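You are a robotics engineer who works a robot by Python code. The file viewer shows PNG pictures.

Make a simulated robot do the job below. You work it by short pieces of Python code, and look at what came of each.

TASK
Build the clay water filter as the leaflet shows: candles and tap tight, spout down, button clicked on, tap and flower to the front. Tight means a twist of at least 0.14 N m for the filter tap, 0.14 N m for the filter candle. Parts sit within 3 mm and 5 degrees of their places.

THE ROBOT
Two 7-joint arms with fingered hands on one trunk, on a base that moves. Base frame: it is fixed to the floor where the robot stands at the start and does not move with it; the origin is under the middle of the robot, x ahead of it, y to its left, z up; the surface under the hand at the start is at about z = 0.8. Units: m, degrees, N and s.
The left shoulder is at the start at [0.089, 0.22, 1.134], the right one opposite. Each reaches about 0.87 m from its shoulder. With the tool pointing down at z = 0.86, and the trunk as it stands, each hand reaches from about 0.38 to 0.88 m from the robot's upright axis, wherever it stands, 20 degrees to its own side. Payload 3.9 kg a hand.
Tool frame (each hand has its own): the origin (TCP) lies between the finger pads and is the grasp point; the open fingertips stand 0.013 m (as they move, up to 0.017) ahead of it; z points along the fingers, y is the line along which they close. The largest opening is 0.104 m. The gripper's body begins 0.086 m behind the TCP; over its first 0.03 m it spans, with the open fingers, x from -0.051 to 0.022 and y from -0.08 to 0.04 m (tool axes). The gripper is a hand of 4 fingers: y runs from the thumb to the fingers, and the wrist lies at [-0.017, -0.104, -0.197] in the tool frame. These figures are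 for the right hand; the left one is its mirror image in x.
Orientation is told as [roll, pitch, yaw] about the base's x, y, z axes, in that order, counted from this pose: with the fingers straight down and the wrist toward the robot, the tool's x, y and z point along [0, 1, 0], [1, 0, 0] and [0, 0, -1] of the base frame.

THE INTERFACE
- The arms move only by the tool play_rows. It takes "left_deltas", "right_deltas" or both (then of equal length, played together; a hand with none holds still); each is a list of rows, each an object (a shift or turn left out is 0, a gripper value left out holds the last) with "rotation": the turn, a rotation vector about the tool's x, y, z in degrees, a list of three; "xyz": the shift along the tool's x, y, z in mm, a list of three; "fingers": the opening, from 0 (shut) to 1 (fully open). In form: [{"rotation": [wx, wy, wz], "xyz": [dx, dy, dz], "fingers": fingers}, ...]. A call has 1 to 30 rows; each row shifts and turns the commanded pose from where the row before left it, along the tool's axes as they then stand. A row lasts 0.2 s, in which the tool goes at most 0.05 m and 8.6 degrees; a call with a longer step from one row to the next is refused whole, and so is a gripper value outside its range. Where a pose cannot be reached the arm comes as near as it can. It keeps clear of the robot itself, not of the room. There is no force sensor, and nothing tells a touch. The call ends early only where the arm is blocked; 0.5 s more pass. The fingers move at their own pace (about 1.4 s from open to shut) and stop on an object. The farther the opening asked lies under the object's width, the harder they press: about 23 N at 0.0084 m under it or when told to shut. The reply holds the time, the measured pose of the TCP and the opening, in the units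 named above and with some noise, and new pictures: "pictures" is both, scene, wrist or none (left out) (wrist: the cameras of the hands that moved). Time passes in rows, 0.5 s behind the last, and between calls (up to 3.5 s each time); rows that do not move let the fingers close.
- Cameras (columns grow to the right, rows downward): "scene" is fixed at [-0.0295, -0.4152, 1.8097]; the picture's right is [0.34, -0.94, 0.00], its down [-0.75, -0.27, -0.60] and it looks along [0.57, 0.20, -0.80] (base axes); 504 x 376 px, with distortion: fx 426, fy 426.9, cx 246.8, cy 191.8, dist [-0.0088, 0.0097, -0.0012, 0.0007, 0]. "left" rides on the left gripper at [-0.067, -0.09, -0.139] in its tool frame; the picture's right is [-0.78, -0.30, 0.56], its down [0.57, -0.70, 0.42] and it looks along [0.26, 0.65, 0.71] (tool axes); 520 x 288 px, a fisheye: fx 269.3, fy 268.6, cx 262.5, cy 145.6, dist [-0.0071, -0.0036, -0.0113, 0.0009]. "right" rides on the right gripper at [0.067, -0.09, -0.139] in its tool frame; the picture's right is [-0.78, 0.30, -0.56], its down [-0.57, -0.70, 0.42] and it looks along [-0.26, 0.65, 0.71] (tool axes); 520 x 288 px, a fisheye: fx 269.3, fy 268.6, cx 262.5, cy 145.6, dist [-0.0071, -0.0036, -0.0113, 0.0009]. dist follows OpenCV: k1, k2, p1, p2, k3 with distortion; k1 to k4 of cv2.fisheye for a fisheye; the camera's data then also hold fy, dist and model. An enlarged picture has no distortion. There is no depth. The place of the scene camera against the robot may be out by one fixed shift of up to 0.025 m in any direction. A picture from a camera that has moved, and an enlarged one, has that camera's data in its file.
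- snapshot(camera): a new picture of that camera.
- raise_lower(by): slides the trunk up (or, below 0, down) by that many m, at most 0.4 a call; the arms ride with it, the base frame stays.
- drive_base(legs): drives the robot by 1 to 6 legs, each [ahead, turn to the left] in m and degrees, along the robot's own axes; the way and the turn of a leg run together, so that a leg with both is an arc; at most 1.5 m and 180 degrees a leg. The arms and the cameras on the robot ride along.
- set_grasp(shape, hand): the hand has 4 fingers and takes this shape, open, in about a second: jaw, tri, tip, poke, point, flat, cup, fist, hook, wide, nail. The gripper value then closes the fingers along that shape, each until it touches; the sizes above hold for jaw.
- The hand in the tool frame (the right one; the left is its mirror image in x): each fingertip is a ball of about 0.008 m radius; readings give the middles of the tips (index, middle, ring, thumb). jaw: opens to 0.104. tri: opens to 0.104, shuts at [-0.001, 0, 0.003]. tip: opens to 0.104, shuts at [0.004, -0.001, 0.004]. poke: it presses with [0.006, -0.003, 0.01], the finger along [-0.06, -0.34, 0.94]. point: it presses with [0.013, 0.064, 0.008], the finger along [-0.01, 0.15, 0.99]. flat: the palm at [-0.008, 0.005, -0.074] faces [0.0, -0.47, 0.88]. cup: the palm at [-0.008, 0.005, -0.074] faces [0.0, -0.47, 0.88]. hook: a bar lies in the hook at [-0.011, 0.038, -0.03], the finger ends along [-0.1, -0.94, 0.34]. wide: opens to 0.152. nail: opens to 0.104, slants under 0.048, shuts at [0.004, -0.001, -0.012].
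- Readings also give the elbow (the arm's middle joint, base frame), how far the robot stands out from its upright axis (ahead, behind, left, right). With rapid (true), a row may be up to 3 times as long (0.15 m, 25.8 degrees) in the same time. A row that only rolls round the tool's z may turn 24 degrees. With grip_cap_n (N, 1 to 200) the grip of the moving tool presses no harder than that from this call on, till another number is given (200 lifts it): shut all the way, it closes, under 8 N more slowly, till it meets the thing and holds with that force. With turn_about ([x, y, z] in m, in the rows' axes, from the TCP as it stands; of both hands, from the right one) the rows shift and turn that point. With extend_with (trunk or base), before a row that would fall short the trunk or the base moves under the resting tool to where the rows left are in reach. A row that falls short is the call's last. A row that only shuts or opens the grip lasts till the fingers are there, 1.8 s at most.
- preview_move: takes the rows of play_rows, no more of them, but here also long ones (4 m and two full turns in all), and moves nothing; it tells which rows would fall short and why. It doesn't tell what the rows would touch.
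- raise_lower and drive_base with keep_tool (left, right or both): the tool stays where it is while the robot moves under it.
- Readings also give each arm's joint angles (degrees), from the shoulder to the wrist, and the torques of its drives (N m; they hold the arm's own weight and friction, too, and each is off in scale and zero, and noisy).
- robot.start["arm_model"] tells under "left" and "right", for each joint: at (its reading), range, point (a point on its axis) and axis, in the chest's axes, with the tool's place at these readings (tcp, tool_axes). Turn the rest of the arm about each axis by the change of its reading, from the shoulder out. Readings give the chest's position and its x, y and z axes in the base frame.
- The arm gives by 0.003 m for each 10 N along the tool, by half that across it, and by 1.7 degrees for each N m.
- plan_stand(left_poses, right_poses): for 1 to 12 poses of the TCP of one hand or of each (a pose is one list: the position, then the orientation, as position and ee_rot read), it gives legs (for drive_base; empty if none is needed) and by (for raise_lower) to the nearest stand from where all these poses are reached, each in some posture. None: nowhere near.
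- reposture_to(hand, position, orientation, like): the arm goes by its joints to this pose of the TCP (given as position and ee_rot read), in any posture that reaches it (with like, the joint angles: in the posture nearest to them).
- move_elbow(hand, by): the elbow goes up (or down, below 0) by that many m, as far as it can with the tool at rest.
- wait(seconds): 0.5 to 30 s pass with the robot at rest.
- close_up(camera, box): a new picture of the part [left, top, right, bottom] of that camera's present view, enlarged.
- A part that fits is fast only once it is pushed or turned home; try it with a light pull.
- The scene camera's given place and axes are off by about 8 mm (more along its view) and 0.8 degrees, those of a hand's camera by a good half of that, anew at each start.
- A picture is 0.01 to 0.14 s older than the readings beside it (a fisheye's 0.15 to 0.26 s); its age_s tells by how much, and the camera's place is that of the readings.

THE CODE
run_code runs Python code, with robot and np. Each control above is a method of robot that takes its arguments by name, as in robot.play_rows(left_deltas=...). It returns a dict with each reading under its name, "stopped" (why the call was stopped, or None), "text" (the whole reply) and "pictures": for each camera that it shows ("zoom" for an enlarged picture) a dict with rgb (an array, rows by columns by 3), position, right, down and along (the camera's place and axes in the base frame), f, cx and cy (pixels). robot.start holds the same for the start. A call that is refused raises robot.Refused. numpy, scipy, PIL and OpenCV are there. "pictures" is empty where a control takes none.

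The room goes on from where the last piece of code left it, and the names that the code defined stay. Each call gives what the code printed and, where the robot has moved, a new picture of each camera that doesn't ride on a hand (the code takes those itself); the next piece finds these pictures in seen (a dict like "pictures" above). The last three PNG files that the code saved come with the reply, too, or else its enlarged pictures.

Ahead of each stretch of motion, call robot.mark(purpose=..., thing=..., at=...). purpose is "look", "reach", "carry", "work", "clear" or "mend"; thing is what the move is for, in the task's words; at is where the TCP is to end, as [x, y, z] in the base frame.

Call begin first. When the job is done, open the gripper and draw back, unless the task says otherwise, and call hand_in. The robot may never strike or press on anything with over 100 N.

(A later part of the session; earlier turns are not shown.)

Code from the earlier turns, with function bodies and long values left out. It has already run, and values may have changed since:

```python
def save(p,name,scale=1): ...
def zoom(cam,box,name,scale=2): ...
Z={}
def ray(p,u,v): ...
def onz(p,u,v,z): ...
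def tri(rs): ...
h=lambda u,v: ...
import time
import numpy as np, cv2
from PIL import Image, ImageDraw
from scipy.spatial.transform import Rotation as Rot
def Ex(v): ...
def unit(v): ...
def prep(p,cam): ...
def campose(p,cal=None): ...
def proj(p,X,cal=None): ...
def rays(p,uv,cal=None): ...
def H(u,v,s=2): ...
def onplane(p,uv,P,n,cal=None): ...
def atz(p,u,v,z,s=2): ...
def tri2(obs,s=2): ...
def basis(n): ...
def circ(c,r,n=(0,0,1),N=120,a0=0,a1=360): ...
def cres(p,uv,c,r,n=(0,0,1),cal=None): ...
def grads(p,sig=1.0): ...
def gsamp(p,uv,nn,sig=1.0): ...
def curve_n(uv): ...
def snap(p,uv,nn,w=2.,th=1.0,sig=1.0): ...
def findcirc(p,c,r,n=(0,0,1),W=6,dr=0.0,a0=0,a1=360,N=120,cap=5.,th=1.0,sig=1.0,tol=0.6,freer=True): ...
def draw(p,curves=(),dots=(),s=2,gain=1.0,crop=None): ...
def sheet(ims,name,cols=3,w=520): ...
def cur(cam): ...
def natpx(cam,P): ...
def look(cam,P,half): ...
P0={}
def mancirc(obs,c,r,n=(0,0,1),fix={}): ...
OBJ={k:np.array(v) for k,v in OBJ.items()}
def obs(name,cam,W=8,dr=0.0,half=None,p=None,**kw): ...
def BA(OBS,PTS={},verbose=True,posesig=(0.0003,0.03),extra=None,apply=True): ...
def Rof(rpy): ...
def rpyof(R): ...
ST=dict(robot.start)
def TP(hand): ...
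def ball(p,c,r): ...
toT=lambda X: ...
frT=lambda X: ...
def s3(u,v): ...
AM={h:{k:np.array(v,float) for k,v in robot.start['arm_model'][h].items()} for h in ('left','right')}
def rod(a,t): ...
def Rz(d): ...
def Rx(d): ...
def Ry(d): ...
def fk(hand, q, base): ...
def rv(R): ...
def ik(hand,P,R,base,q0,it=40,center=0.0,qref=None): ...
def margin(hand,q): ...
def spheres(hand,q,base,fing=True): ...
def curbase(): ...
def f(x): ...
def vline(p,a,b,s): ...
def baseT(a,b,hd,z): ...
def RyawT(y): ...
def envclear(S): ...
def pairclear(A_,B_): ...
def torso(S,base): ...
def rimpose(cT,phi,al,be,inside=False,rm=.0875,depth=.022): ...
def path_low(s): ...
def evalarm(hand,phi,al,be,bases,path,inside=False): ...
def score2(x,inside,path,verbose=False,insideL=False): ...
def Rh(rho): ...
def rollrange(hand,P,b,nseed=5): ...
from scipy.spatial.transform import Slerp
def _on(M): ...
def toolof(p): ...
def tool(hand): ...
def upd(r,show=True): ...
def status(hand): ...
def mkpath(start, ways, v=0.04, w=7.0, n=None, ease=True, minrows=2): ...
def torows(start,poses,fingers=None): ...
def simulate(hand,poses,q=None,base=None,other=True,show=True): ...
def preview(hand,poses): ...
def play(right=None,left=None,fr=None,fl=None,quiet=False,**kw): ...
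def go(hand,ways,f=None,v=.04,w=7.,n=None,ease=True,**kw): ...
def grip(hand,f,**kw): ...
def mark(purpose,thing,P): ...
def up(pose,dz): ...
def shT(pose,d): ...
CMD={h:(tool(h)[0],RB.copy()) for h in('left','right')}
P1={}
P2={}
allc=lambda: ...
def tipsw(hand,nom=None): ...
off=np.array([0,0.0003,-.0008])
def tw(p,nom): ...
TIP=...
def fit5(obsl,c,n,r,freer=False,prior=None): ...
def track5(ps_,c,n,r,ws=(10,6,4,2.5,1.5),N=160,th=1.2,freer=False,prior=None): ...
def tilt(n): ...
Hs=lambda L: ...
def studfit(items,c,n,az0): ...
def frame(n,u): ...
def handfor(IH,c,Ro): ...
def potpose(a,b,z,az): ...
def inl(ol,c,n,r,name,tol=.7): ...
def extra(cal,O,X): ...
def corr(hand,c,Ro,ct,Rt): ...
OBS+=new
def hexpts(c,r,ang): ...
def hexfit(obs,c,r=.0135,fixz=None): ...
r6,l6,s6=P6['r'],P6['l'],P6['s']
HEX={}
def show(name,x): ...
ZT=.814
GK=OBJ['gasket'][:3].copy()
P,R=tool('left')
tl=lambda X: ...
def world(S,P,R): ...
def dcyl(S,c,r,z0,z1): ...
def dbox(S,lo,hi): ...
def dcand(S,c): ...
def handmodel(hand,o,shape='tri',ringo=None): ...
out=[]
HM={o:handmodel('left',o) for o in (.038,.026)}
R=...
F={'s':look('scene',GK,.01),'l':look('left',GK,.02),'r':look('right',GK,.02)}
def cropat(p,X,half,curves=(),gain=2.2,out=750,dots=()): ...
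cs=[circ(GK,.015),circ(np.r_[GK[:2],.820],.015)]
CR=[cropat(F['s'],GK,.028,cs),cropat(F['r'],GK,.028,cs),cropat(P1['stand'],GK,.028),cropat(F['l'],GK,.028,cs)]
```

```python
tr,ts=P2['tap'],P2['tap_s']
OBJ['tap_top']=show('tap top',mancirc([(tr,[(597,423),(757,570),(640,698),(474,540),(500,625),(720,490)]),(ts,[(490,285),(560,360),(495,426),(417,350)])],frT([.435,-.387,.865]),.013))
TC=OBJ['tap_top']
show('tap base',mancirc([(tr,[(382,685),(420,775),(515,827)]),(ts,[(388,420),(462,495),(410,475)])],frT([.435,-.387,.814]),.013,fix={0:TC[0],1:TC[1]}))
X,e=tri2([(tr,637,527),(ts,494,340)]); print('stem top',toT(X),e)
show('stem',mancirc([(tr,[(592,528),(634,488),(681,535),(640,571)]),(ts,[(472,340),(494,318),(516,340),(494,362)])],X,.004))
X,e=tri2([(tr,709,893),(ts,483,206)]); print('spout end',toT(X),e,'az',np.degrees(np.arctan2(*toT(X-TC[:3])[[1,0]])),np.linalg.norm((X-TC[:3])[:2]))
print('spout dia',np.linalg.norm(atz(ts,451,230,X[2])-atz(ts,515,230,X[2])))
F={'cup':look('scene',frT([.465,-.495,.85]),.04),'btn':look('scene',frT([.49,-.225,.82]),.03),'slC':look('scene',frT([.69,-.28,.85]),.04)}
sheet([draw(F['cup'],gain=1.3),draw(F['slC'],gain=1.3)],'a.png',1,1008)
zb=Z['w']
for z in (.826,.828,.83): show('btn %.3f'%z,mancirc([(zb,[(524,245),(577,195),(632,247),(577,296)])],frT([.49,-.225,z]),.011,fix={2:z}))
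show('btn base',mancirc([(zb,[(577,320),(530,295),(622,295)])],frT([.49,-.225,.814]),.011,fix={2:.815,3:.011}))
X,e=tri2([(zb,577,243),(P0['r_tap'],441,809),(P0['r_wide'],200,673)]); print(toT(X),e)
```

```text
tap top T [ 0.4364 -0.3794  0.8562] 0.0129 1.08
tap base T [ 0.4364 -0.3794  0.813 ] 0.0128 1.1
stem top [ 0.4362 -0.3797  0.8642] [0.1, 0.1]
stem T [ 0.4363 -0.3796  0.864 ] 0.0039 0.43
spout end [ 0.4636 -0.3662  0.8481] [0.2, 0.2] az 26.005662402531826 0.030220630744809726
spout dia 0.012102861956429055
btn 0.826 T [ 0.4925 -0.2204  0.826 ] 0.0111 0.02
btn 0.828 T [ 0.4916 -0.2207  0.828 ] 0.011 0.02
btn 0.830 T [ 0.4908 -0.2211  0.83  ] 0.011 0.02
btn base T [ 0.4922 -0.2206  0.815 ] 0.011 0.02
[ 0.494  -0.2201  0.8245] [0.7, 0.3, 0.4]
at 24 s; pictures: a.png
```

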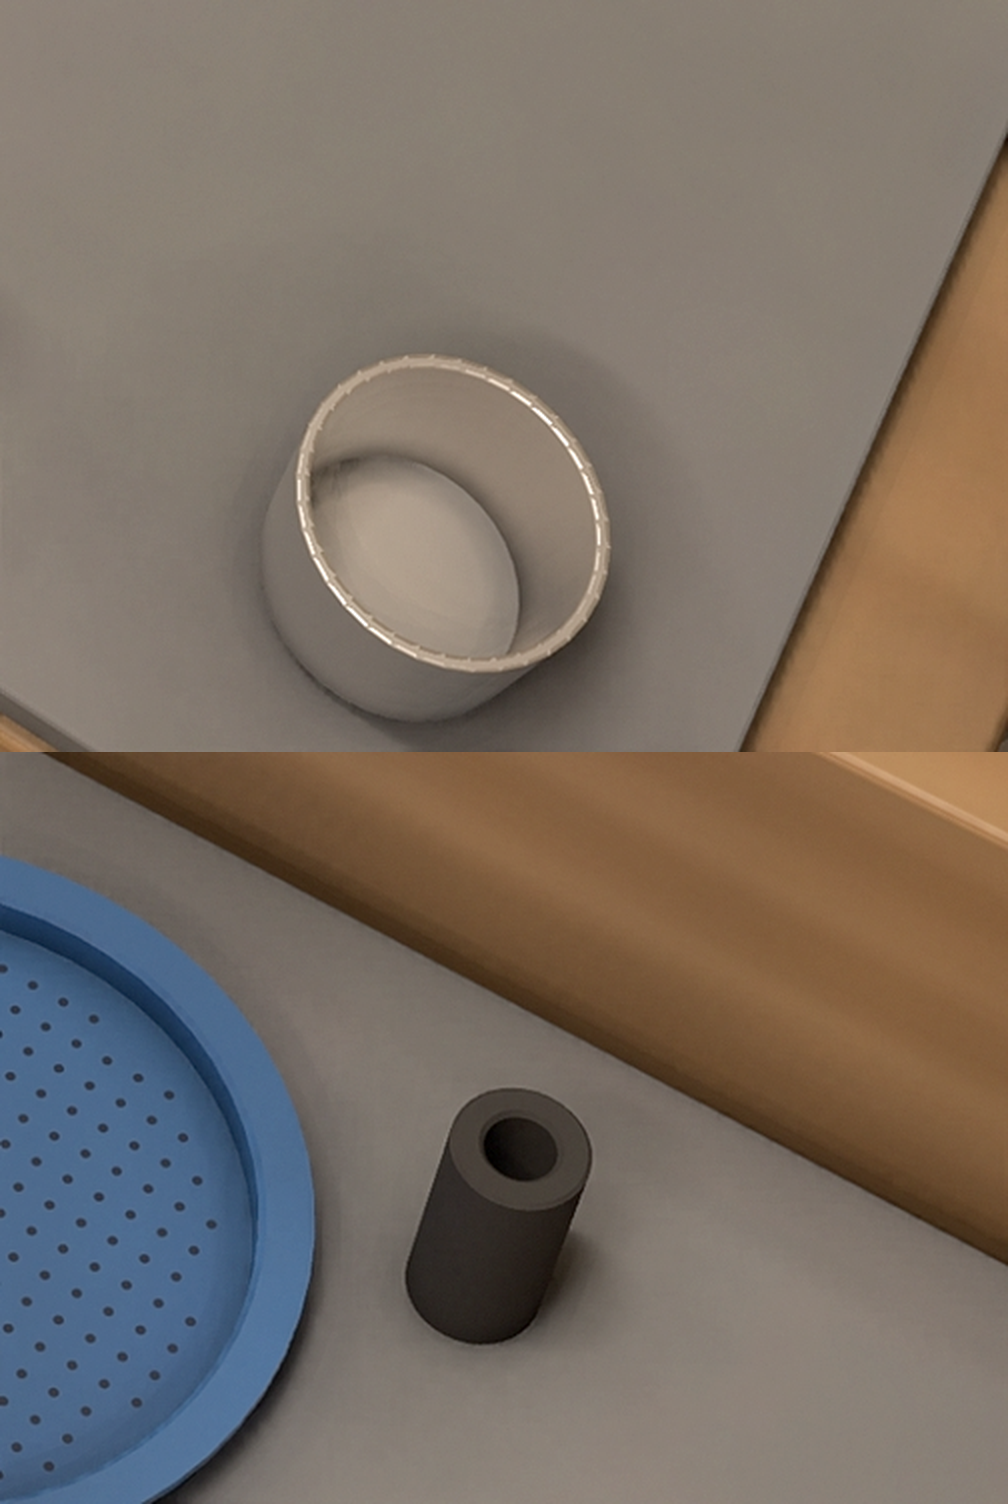

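```python
b2=curbase()+[0,0,0,.13]
Rg=RyawT(-149)@Rx(1)@Ry(2)
# gasket centre in the tool frame: tripod contact
gk_t=np.array([0.0005,-.0012,.0035])
GG=(np.r_[GK[:2],.8229]-Rg@gk_t,Rg)
stL=up(CMD['left'],.13); stR=up(CMD['right'],.13)
hovL=up(GG,.115)
pL=mkpath(stL,[(frT([.48,.20,1.08]),RyawT(-75)),hovL],w=8); qL=simulate('left',pL,base=b2); qL=simulate('left',[GG,hovL],qL,b2)
for rho in (110,135,160,190):
    ways=[(frT([.45,.10,.97]),Slerp([0,1],Rot.from_matrix([Rg,Rh(rho)]))(.55).as_matrix()),(frT([.485,.033,.93]),Rh(rho)),(frT([.517,.033,.93]),Rh(rho))]
    print(rho,end=' ');simulate('left',mkpath(hovL,ways),qL,b2)
Rt=RyawT(121); GT=(np.r_[TC[:2],.8465]-Rt@np.array([-.0006,-.0013,.0035]),Rt); hovR=up(GT,.07)
pR=mkpath(stR,[(frT([.55,-.15,1.09]),RyawT(85)@Rx(10)),hovR],w=8); qR=simulate('right',pR,base=b2); qR=simulate('right',[GT,hovR],qR,b2)
qR=simulate('right',mkpath(hovR,[(frT([.41,-.2,.99]),Slerp([0,1],Rot.from_matrix([Rt,Rh(170)]))(.55).as_matrix()),(frT([.45,.033,.93]),Rh(170))]),qR,b2)
for rho in range(170,381,30): print(rho,end=' '); qR=simulate('right',[(frT([.48,.033,.93]),Rh(rho-15)),(frT([.48,.033,.93]),Rh(rho))],qR,b2)
```

```text
sim left rows 23 ikerr 0.0000 margin 5 env 0.116 torso 0.167 other 0.080 [  62.   39.  -61.   89.  108.  -98. -103.]
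sim left rows 2 ikerr 0.0000 margin 18 env 0.078 torso 0.147 other 0.080 [  64.   40.  -62.   89.  109.  -97. -103.]
110 sim left rows 17 ikerr 0.0000 margin 9 env 0.067 torso 0.025 other 0.083 [  5.  21. -56. 104. -23. -14. -66.]
135 sim left rows 16 ikerr 0.0000 margin 10 env 0.080 torso 0.083 other 0.082 [ 29.  32. -76. 108. -24. -40. -58.]
160 sim left rows 16 ikerr 0.0000 margin 12 env 0.078 torso 0.095 other 0.081 [ 52.  31. -94. 109. -11. -63. -63.]
190 sim left rows 17 ikerr 0.0000 margin 16 env 0.073 torso 0.085 other 0.075 [  75.   20. -111.  106.   10.  -83.  -68.]
sim right rows 17 ikerr 0.0000 margin 19 env 0.070 torso 0.160 other 0.114 [   2.  107.  -32.  101.  141.  -73. -120.]
sim right rows 2 ikerr 0.0000 margin 24 env 0.063 torso 0.239 other 0.333 [  -2.  106.  -28.  101.  140.  -73. -120.]
sim right rows 18 ikerr 0.1941 margin 2 env 0.074 torso 0.118 other 0.180 [-64. 145.  34. 142.  16. -63. -50.]
170 sim right rows 2 ikerr 0.1806 margin 2 env 0.183 torso 0.118 other 0.261 [-64. 145.  35. 142.  17. -58. -51.]
200 sim right rows 2 ikerr 0.1366 margin 2 env 0.170 torso 0.111 other 0.277 [-64. 145.  30. 142.  -4. -47. -17.]
230 sim right rows 2 ikerr 0.1145 margin 2 env 0.170 torso 0.110 other 0.307 [-64. 145.  25. 137. -32. -44.  25.]
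260 sim right rows 2 ikerr 0.1267 margin 2 env 0.178 torso 0.111 other 0.328 [-64. 145.  21. 133. -52. -52.  62.]
290 sim right rows 2 ikerr 0.1572 margin 2 env 0.173 torso 0.113 other 0.309 [-64. 145.  18. 132. -60. -65.  90.]
320 sim right rows 2 ikerr 0.1955 margin 2 env 0.181 torso 0.111 other 0.300 [-64. 145.  16. 132. -59. -78. 114.]
350 sim right rows 2 ikerr 0.2325 margin 2 env 0.187 torso 0.102 other 0.298 [-64. 145.  15. 135. -50. -89. 139.]
380 sim right rows 2 ikerr 0.2591 margin 2 env 0.187 torso 0.087 other 0.300 [-64. 145.  16. 141. -33. -96. 167.]
at 24 s; pictures: none, as the robot has not moved
```

```python
mark('clear','lower pot',CMD['right'][0]+[0,0,.13])
z0=ST['chest position'][2]
r=robot.raise_lower(by=.13); upd(r); print(ST['chest position'][2]-z0)
for h_ in CMD: CMD[h_]=up(CMD[h_],.13); status(h_)
pL=mkpath(CMD['left'],[(frT([.48,.20,1.08]),RyawT(-75)),hovL],w=8)
pR=mkpath(CMD['right'],[(frT([.55,-.15,1.09]),RyawT(85)@Rx(10)),hovR],w=8,n=20)
preview('left',pL+[GG]);preview('right',pR+[GT]);
```

```text
0.12759999999999994
left t 25.9 T [0.4926 0.2352 1.2565] err(mm,T) [ 0.3 -0.1 -1.3] rot(T) [ 0.    0.12 -0.05] open 0.1037 
   q [65.0, 46.3, -27.8, 122.4, 57.1, -115.1, 63.7] tau [17.6, 4.98, 7.53, 0.71, -0.89, 0.25, 0.03] elbow [0.23 0.44 1.22] chest 1.2504
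right t 25.9 T [0.6612 0.1088 1.1021] err(mm,T) [-1.6  0.2  0.5] rot(T) [ 0.01 -0.06  0.24] open 0.0374 
   q [79.2, 30.6, -52.2, 66.5, 77.1, -89.6, -1.9] tau [19.39, 5.68, 7.36, 1.57, -0.62, 0.06, 0.03] elbow [ 0.43 -0.17  1.24] chest 1.2504
preview: every row is in reach
left 
preview: every row is in reach
right
at 26 s; pictures: scene
```

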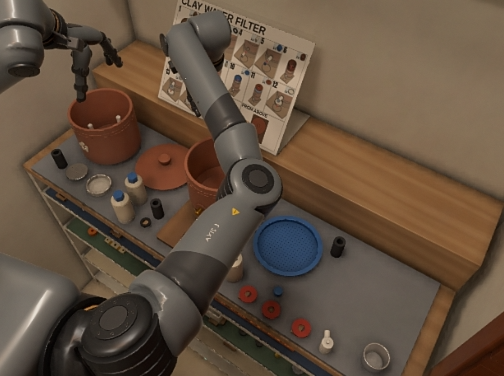

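```python
P7={'s':look('scene',frT([.62,.47,.91]),.11),'l':look('left',frT([.62,.47,.93]),.12)}
def simboth(pR,pL):
    b=curbase(); q={h:np.array(ST[h+'_joint angles']) for h in AM}; d=[]
    for i in range(max(len(pR),len(pL))):
        S={}
        for h,p in(('right',pR),('left',pL)):
            P,R=p[min(i,len(p)-1)]; q[h],e=ik(h,P,R,b,q[h],it=15,center=.05); S[h]=np.vstack([spheres(h,q[h],b),world(handmodel(h,.05),P,R)])
        d.append(pairclear(S['left'],S['right']))
    print('both: min gap %.3f at row %d'%(min(d),np.argmin(d)))
simboth(pR,pL)
mark('reach','tap gasket',GG[0])
play(right=pR,left=pL,fr=.46,fl={6:.375})
draw(P7['s'],gain=1.3).save('a.png')
F={'l':look('left',GK,.05),'s':look('scene',hovL[0]-[0,0,.03],.08)}
P,R=tool('left'); print(ST['left_fingertips'])
draw(F['l'],[circ(GK,.015),circ(OBJ['sleeveB'][:3],.015),hexpts(HEX['A'][:3],.0138,HEX['A'][4]),hexpts(HEX['B'][:3],.0138,HEX['B'][4])],gain=1.4).save('b.png')
draw(F['s'],[np.vstack([ball(F['s'],s[:3],s[3])[::2] for s in world(handmodel('left',.038),P,R)[24:36]])],gain=1.8).save('c.png')
```

```text
both: min gap 0.106 at row 0
right t 31.0 T [ 0.4329 -0.3783  0.9209] err(mm,T) [-2.3  0.3  0.9] rot(T) [-0.   -0.09 -0.  ] open 0.0459 
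   q [-23.9, 81.3, 11.7, 102.3, 116.8, -90.2, -106.2] tau [4.23, 12.57, 7.65, 0.37, 0.05, -0.38, 0.11] elbow [ 0.16 -0.49  1.21] chest 1.2517
left t 31.0 T [0.4578 0.1826 0.9422] err(mm,T) [ 0.  -1.6  0.8] rot(T) [ 0.03  0.05 -0.2 ] open 0.0387 
   q [57.9, 36.6, -54.7, 89.4, 103.3, -102.8, -101.3] tau [19.04, 5.36, 8.32, 3.62, -0.06, -0.18, 0.12] elbow [0.24 0.4  1.15] chest 1.2517
[[-0.0092, 0.0269, 0.0046], [0.0113, 0.0267, 0.0042], [0.0298, -0.0069, -0.0534], [0.0001, -0.0286, 0.0035]]
at 31 s; pictures: scene, a.png, b.png, c.png
```

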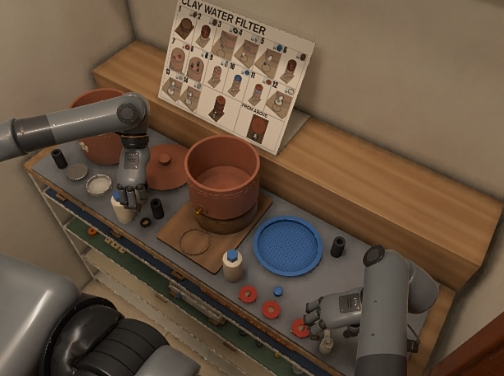

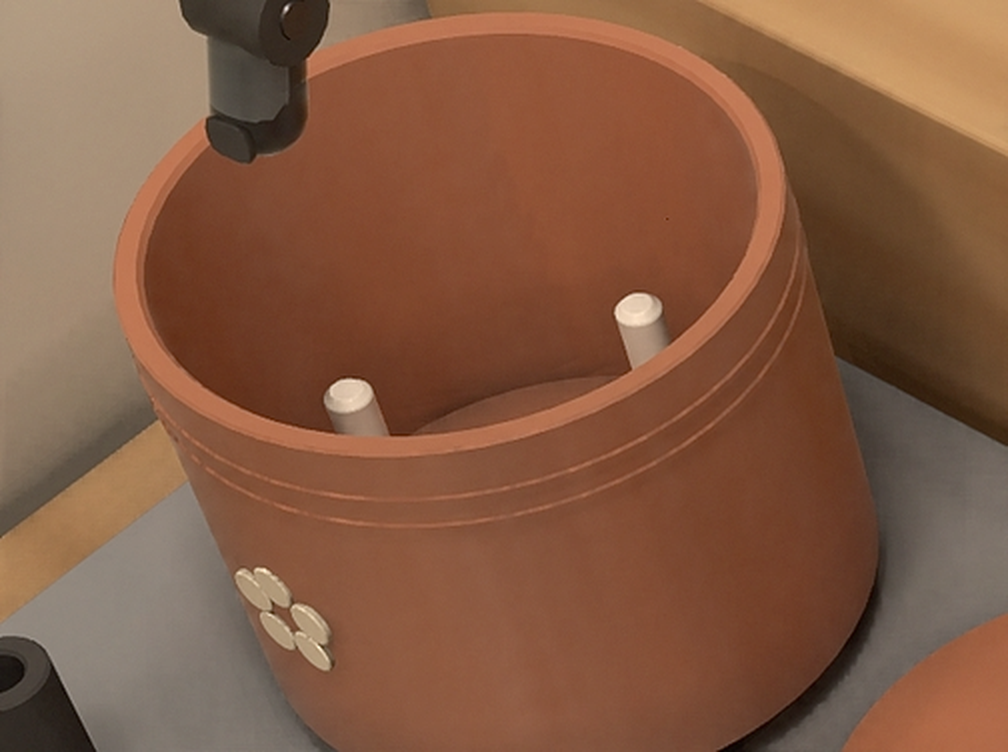

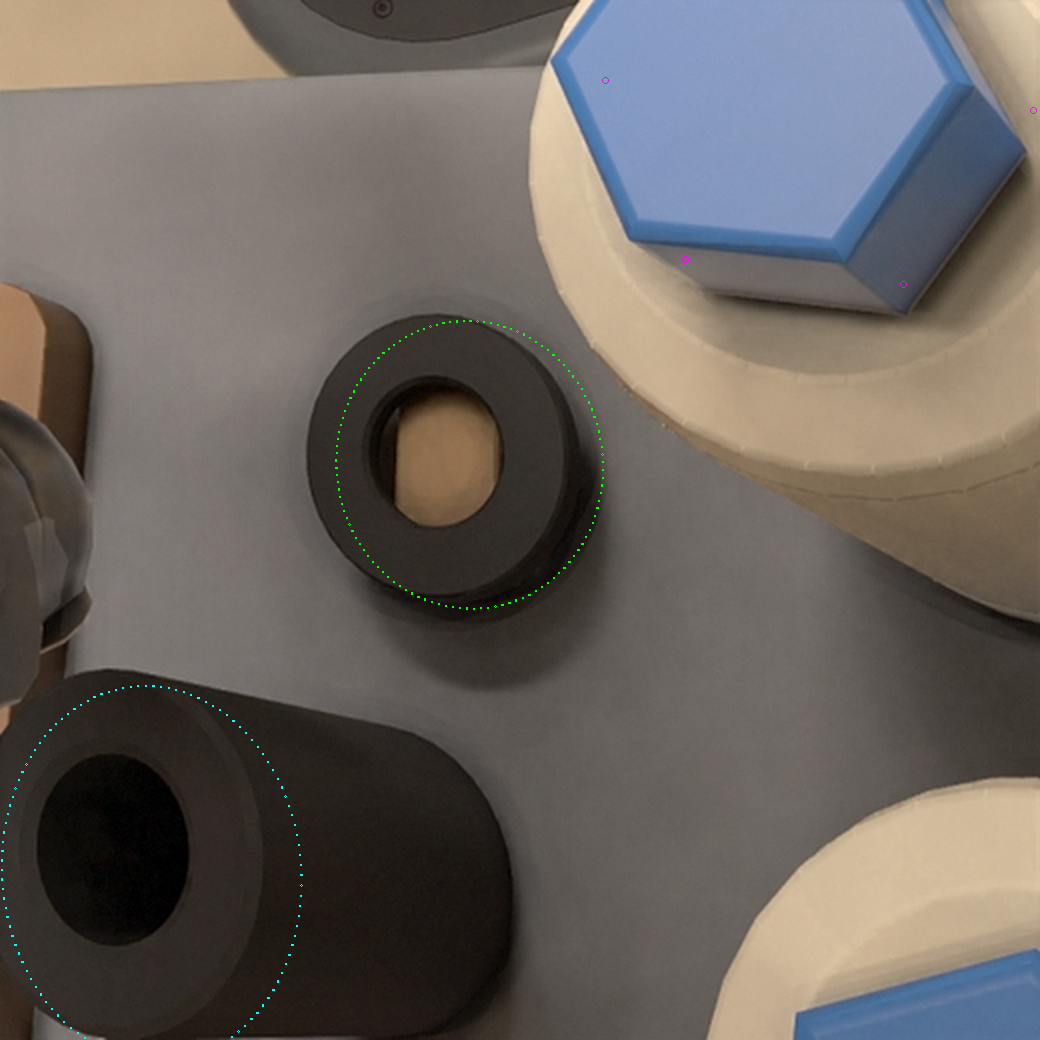

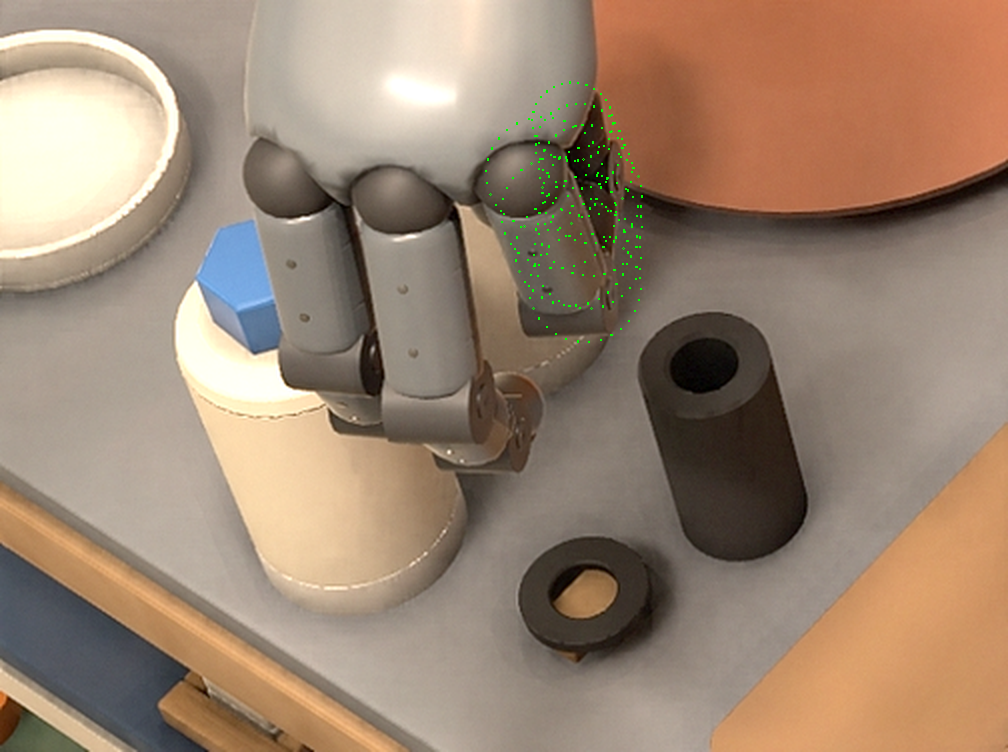

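```python
fl=F['l']
x,e=mancirc([(fl,[(307,450),(437,314),(566,460),(437,595)])],GK,.015,fix={2:GK[2]}); print(toT(x[:3]),x[3],e)
o1=findcirc(fl,x[:3],x[3],W=2); o1['name']='gasket'
PTS={'hB0':[(l6,403,669),(s6,315,351),(fl,632,239),(r6,514,752)],'hB1':[(l6,349,589),(s6,335,303),(fl,846,262),(r6,532,717)],'hB2':[(l6,377,752),(s6,251,367),(fl,551,61),(r6,458,751)],'hB3':[(l6,268,591),(s6,296,268),(fl,972,86),(r6,494,681)]}
for k in PTS: print(k,*[(toT(X),e) for X,e in [tri2(PTS[k])]])
l6['pose']=0
new=[o1]
for p in (l6,s6):
    o=findcirc(p,OBJ['sleeveB'][:3],.0149,W=2,th=.6); o['name']='sleeveB'; new.append(o)
x,e=mancirc([(fl,[(110,669),(263,860),(200,710),(200,1005),(20,715)])],OBJ['sleeveB'][:3],.015,fix={2:.8721}); print(toT(x[:3]),x[3],e)
o=findcirc(fl,x[:3],x[3],W=2,th=.4); o['name']='sleeveB'; new.append(o)
save(cur('left'),'b.png',2)
for nme in ('pot_s','stand_o'): pass
P,R=tool('left'); nomL2=np.array([[-.009,.0272,.0043],[.011,.0272,.004],[.03,-.007,-.053],[0,-.028,.003]]); TL=tipsw('left',nomL2)
F['lt']=look('left',TL[:2].mean(0),.03)
sheet([draw(o['p'],dots=[o['uv']],gain=1.5) for o in new],'a.png',2,600)
draw(F['lt'],[ball(F['lt'],t,.0072) for t in TL+R@off],gain=2).save('c.png')
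```

```text
[0.4583 0.1805 0.8248] 0.014828948989986308 0.03
hB0 (array([0.4515, 0.2354, 0.9114]), [5.5, 3.0, 5.9, 6.3])
hB1 (array([0.4594, 0.2439, 0.9148]), [6.3, 3.8, 2.9, 7.7])
hB2 (array([0.4396, 0.2353, 0.9168]), [6.2, 6.5, 9.1, 5.6])
hB3 (array([0.4555, 0.2515, 0.9246]), [5.3, 5.1, 8.0, 2.5])
[0.501  0.1713 0.8721] 0.014777678128120171 0.65
at 31 s; pictures: b.png, a.png, c.png
```

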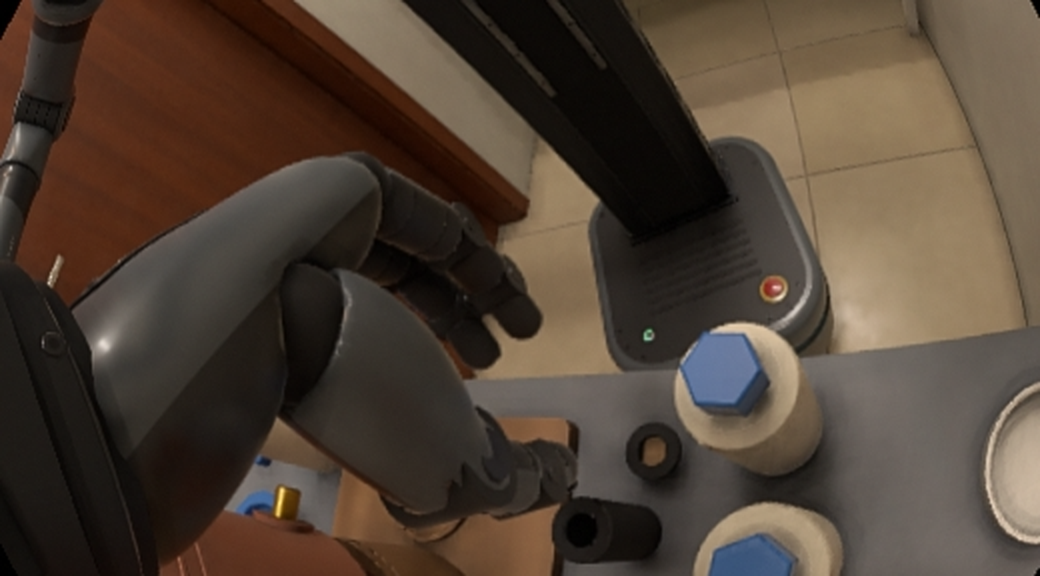

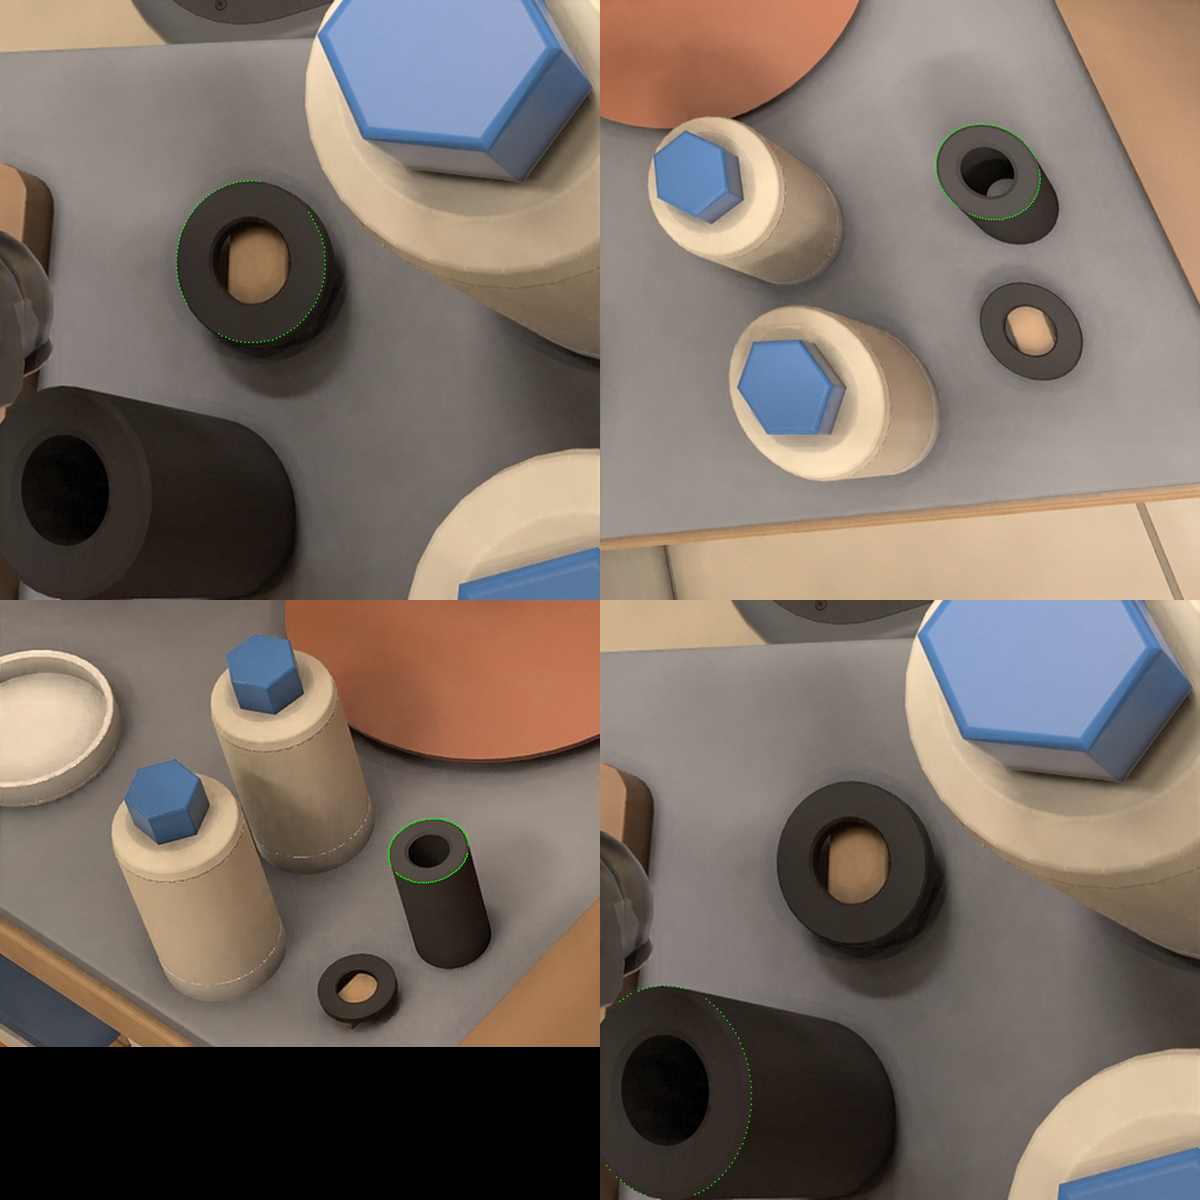

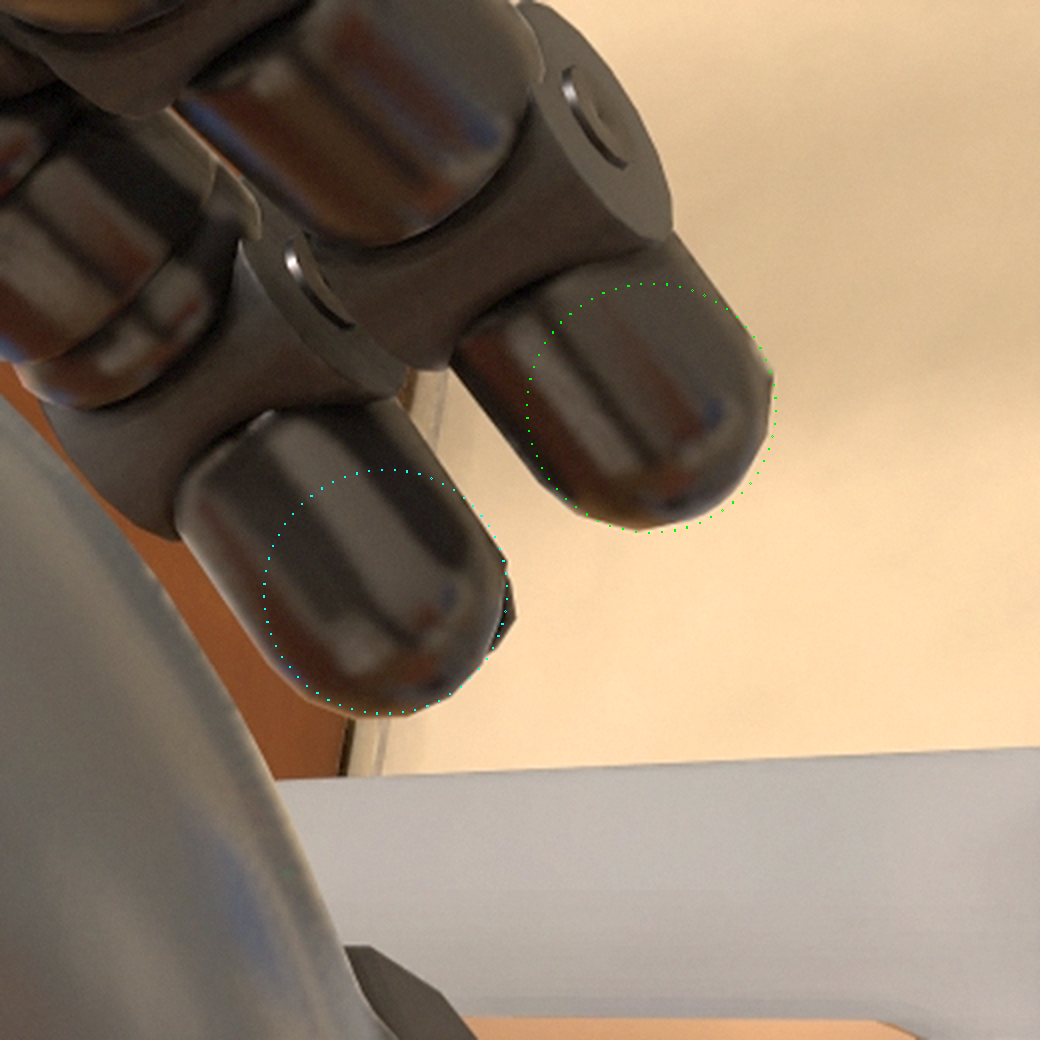

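```python
def hexmatch(name,obs):
    hp=hexpts(HEX[name][:3],HEX[name][3],HEX[name][4])
    for p,qs in obs:
        uv=proj(p,hp)
        for q in qs:
            j=np.argmin(((uv-H(*q))**2).sum(1)); PTS.setdefault('h%s%d'%(name,j),[]).append((p,*q))
PTS={}
hexmatch('B',[(l6,[(268,591),(349,589),(403,669),(377,752),(290,752),(238,670)]),(s6,[(296,268),(335,303),(315,351),(251,367),(209,332),(232,283)]),(r6,[(436,676),(494,681),(532,717),(514,752),(458,751),(413,710)]),(fl,[(632,239),(846,262),(551,61),(972,86)])])
for k in PTS: print(k,*[(toT(X),e) for X,e in [tri2(PTS[k])]])
OBS+=new
TIP.append((F['lt'],tw(F['lt'],nomL2)[:2],[(648,403),(385,595)]))
o=obs('pot_s','scene',W=4); OBS.append(o)
t0=time.time();BA(OBS,PTS,extra=extra,verbose=['gasket','pot_s','stand_o','sleeveB']);print(time.time()-t0)
ST_=frT([.515,.033,.93]); F['stud_l']=look('left',ST_,.03); F['stud_s']=look('scene',ST_,.03); F['r']=cur('right')
sheet([cropat(F['stud_l'],ST_,.03,gain=1.3),cropat(F['stud_s'],ST_,.03,gain=1.5)],'a.png',2,750); save(F['r'],'b.png',2)
```

```text
hB0 (array([0.46  , 0.2492, 0.9204]), [0.6, 1.0, 1.1, 1.3])
hB5 (array([0.4582, 0.2356, 0.9199]), [0.6, 1.2, 1.4, 1.4])
hB4 (array([0.446 , 0.2303, 0.9198]), [0.7, 0.9, 2.0, 1.9])
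hB3 (array([0.4351, 0.2399, 0.9178]), [0.6, 0.1, 0.6])
hB2 (array([0.4367, 0.2539, 0.9176]), [0.4, 0.2, 0.2])
hB1 (array([0.449 , 0.2574, 0.9203]), [0.9, 0.9, 1.3, 1.5])
pot_s scene [ 0.6086 -0.121   1.0195] 0.0918 112 0.17 f 1622.8
scene [-4.3 -3.6 16. ] [ 0.35  0.23 -0.34] +- [1.1 0.8 1.1] [0.04 0.06 0.06]
left [-0.5  0.4  0.8] [-0.24  0.22 -0.52] +- [0.4 0.4 0.7] [0.07 0.07 0.07]
right [3.2 3.1 1. ] [-0.17 -0.07  0.03] +- [0.5 0.5 0.8] [0.06 0.05 0.07]
gasket T [0.4585 0.1831 0.8263] 0.0149 [0.4 0.4 0.8 0. ] 
pot_s T [0.6192 0.0324 1.0205] 0.0917 [0.4 0.3 0.6 0.1] 
sleeveB T [0.5013 0.1738 0.8736] 0.015 [0.4 0.4 0.7 0. ] 
stand_o T [0.6204 0.0334 0.8883] 0.0886 [0.4 0.3 0.7 0.1] 
hB0 [0.5065 0.1282 0.9199]
hB5 [0.5015 0.1154 0.9195]
hB4 [0.4881 0.113  0.9194]
hB3 [0.4793 0.1235 0.9198]
hB2 [0.4844 0.1368 0.9196]
hB1 [0.4978 0.1389 0.92  ]
worst [(0.73, 'gasket', 'left', 0), (0.64, 'pot_s', 'right', 10), (0.63, 'gasket', 'left', 13), (0.58, 'up_o', 'right', 0), (0.48, 'up_o', 'scene', 0), (0.48, 'pot_h', 'right', 7)]
pose corr [0.6 0.9 0.8 1.4 1.4 0.  1.6 1.1 0.7 2.4]
25.138170957565308
at 31 s; pictures: a.png, b.png
```

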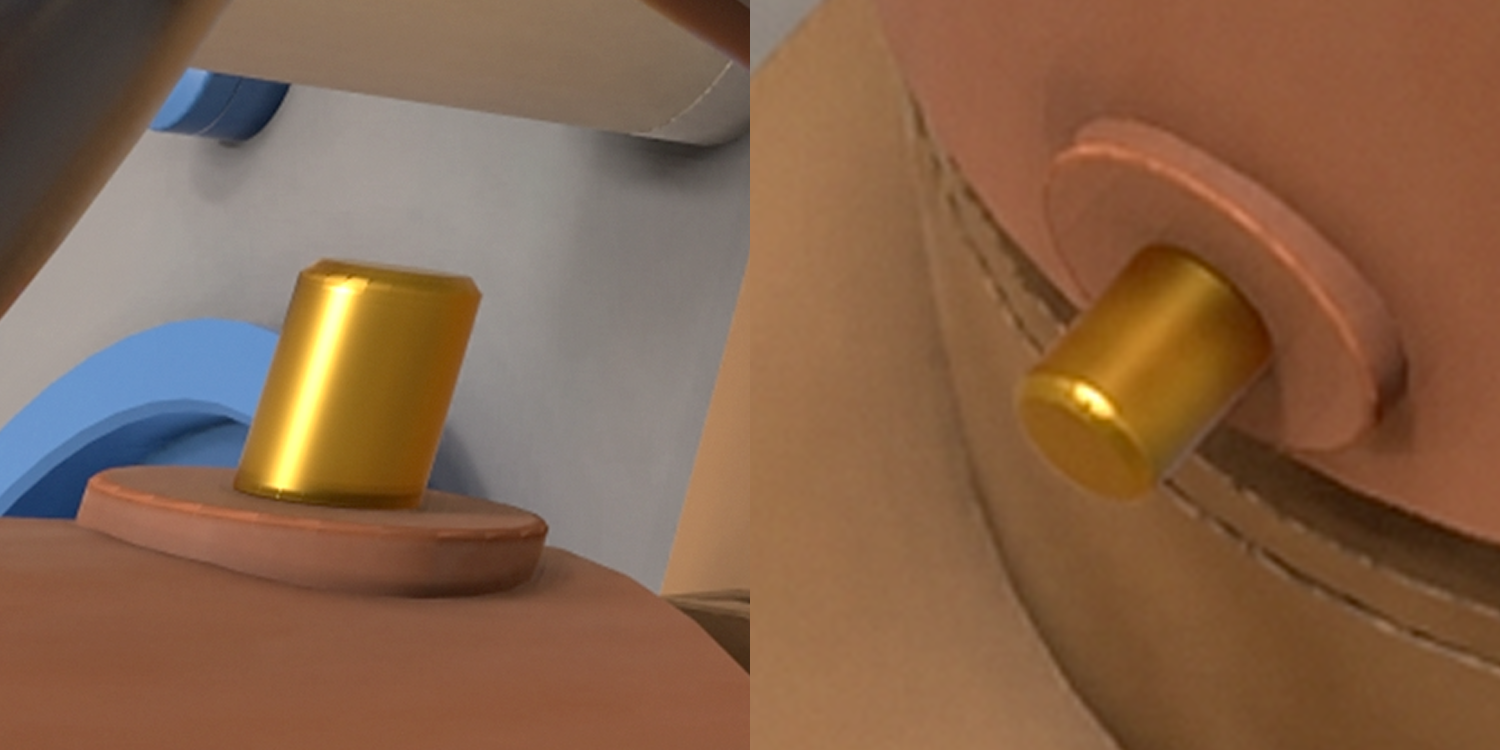

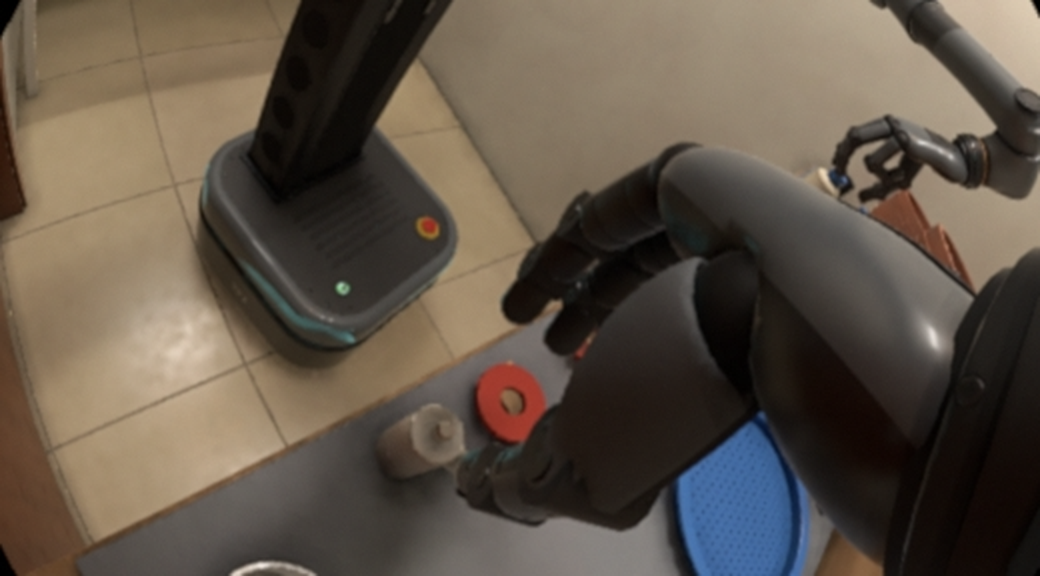

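```python
ZT=.8155; GK=OBJ['gasket'][:3].copy()
P,R=tool('left'); F['prof']=look('right',P+R@[0,0,-.05],.09)
S=world(handmodel('left',.039),P,R)
cropat(F['prof'],P+R@[0,0,-.055],.085,[np.vstack([ball(F['prof'],s[:3],s[3])[::2] for s in S[24:36]]),np.vstack([ball(F['prof'],s[:3],s[3])[::2] for s in S[36:52]]),np.vstack([ball(F['prof'],s[:3],s[3])[::2] for s in S[12:24]])],out=1000).save('a.png')
GG=(np.r_[GK[:2],.8245]-Rg@gk_t,Rg)
go('left',[up(GG,.07),up(GG,.018)],v=.022)
P,R=tool('left')
F['l']=look('left',GK,.04); F['s']=look('scene',GK+[0,0,.04],.05)
draw(F['l'],[circ(GK,.015)],gain=1.8).save('b.png'); draw(F['s'],gain=1.7).save('c.png')
```

```text
left t 32.9 T [0.4567 0.1824 0.8472] err(mm,T) [-0.4 -0.5  1.3] rot(T) [-0.02  0.14  0.03] open 0.0387 
   q [53.0, 30.7, -59.9, 79.7, 95.4, -96.8, -109.6] tau [18.58, 4.94, 7.27, 3.62, -0.04, -0.22, 0.03] elbow [0.24 0.38 1.12] chest 1.2517
at 33 s; pictures: scene, a.png, b.png, c.png
```

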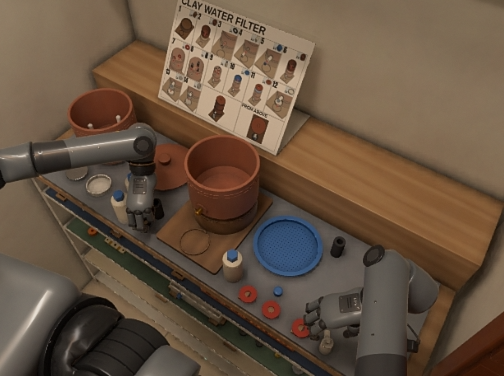

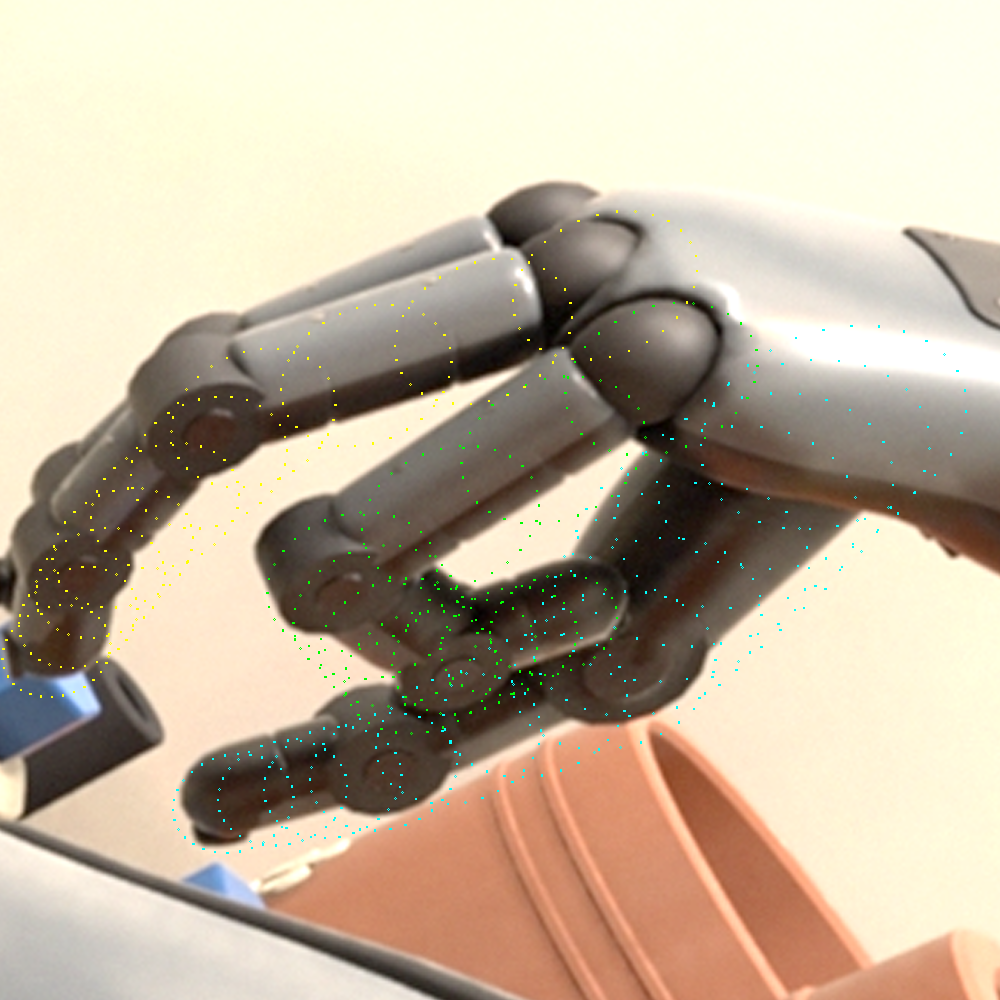

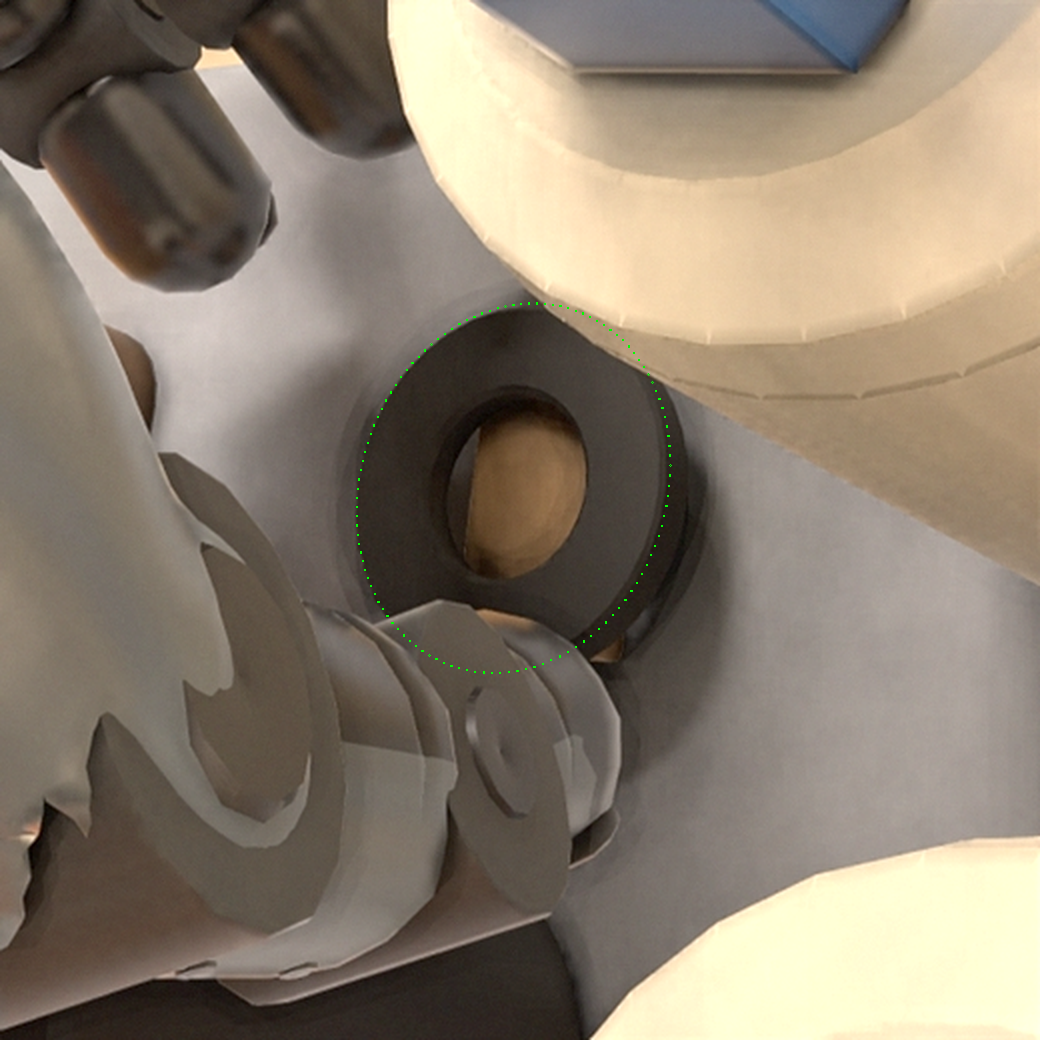

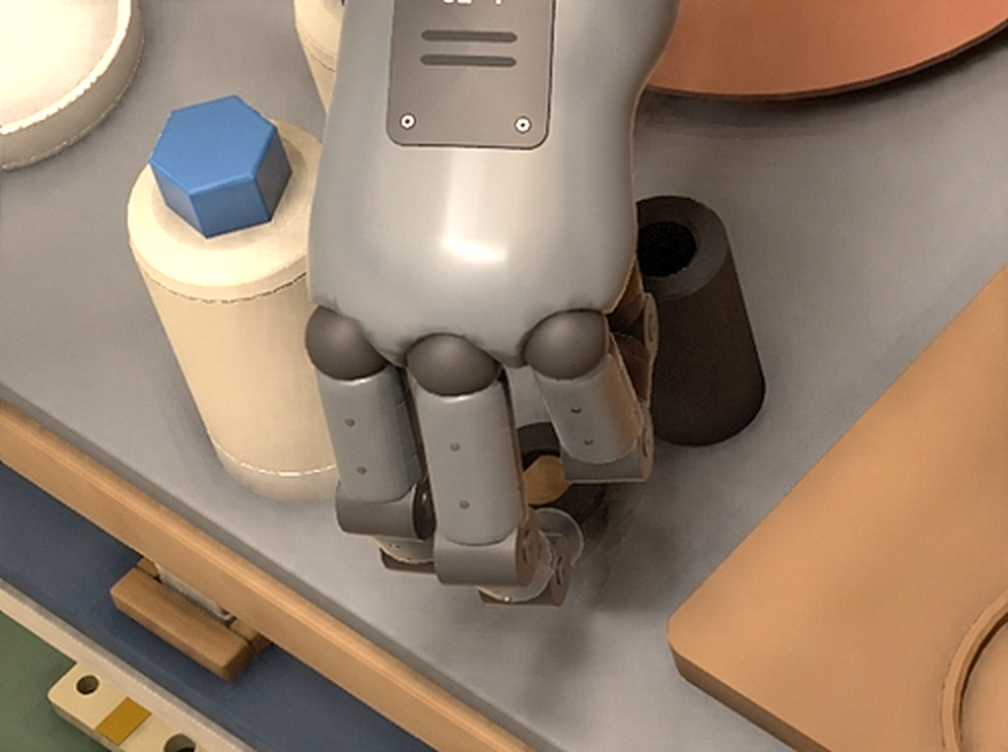

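```python
tg=shT(GG,[.0003,.0003,-.0008])
go('left',[tg],v=.009,settle=1)
grip('left',0.0,grip_cap_n=8)
P,R=tool('left')
F['l']=look('left',GK,.04); draw(F['l'],[circ(GK,.015)],gain=1.8).save('a.png')
F['s']=look('scene',GK+[0,0,.04],.05); draw(F['s'],[circ(OBJ['sleeveB'][:3],.015)],gain=1.7).save('b.png')
```

```text
left t 34.2 T [0.4572 0.1834 0.8277] err(mm,T) [-0.2  0.1  0.5] rot(T) [ 0.1   0.1  -0.01] open 0.0387 
   q [52.3, 29.1, -60.8, 76.7, 94.0, -95.6, -111.6] tau [17.98, 3.66, 6.9, 4.11, -0.09, -0.27, 0.1] elbow [0.24 0.37 1.11] chest 1.2517
left t 35.7 T [0.4571 0.1833 0.8281] err(mm,T) [-0.3  0.   0.9] rot(T) [0.1  0.07 0.02] open 0.0226 
   q [52.3, 29.1, -60.8, 76.8, 94.0, -95.6, -111.6] tau [18.7, 4.29, 7.07, 4.28, 0.02, -0.23, 0.04] elbow [0.24 0.37 1.11] chest 1.2517
   tips [[-0.0096, 0.02, 0.0038], [0.0117, 0.0174, 0.0041], [0.0304, -0.0066, -0.0585], [0.0004, -0.0195, 0.0028]]
at 36 s; pictures: scene, a.png, b.png
```

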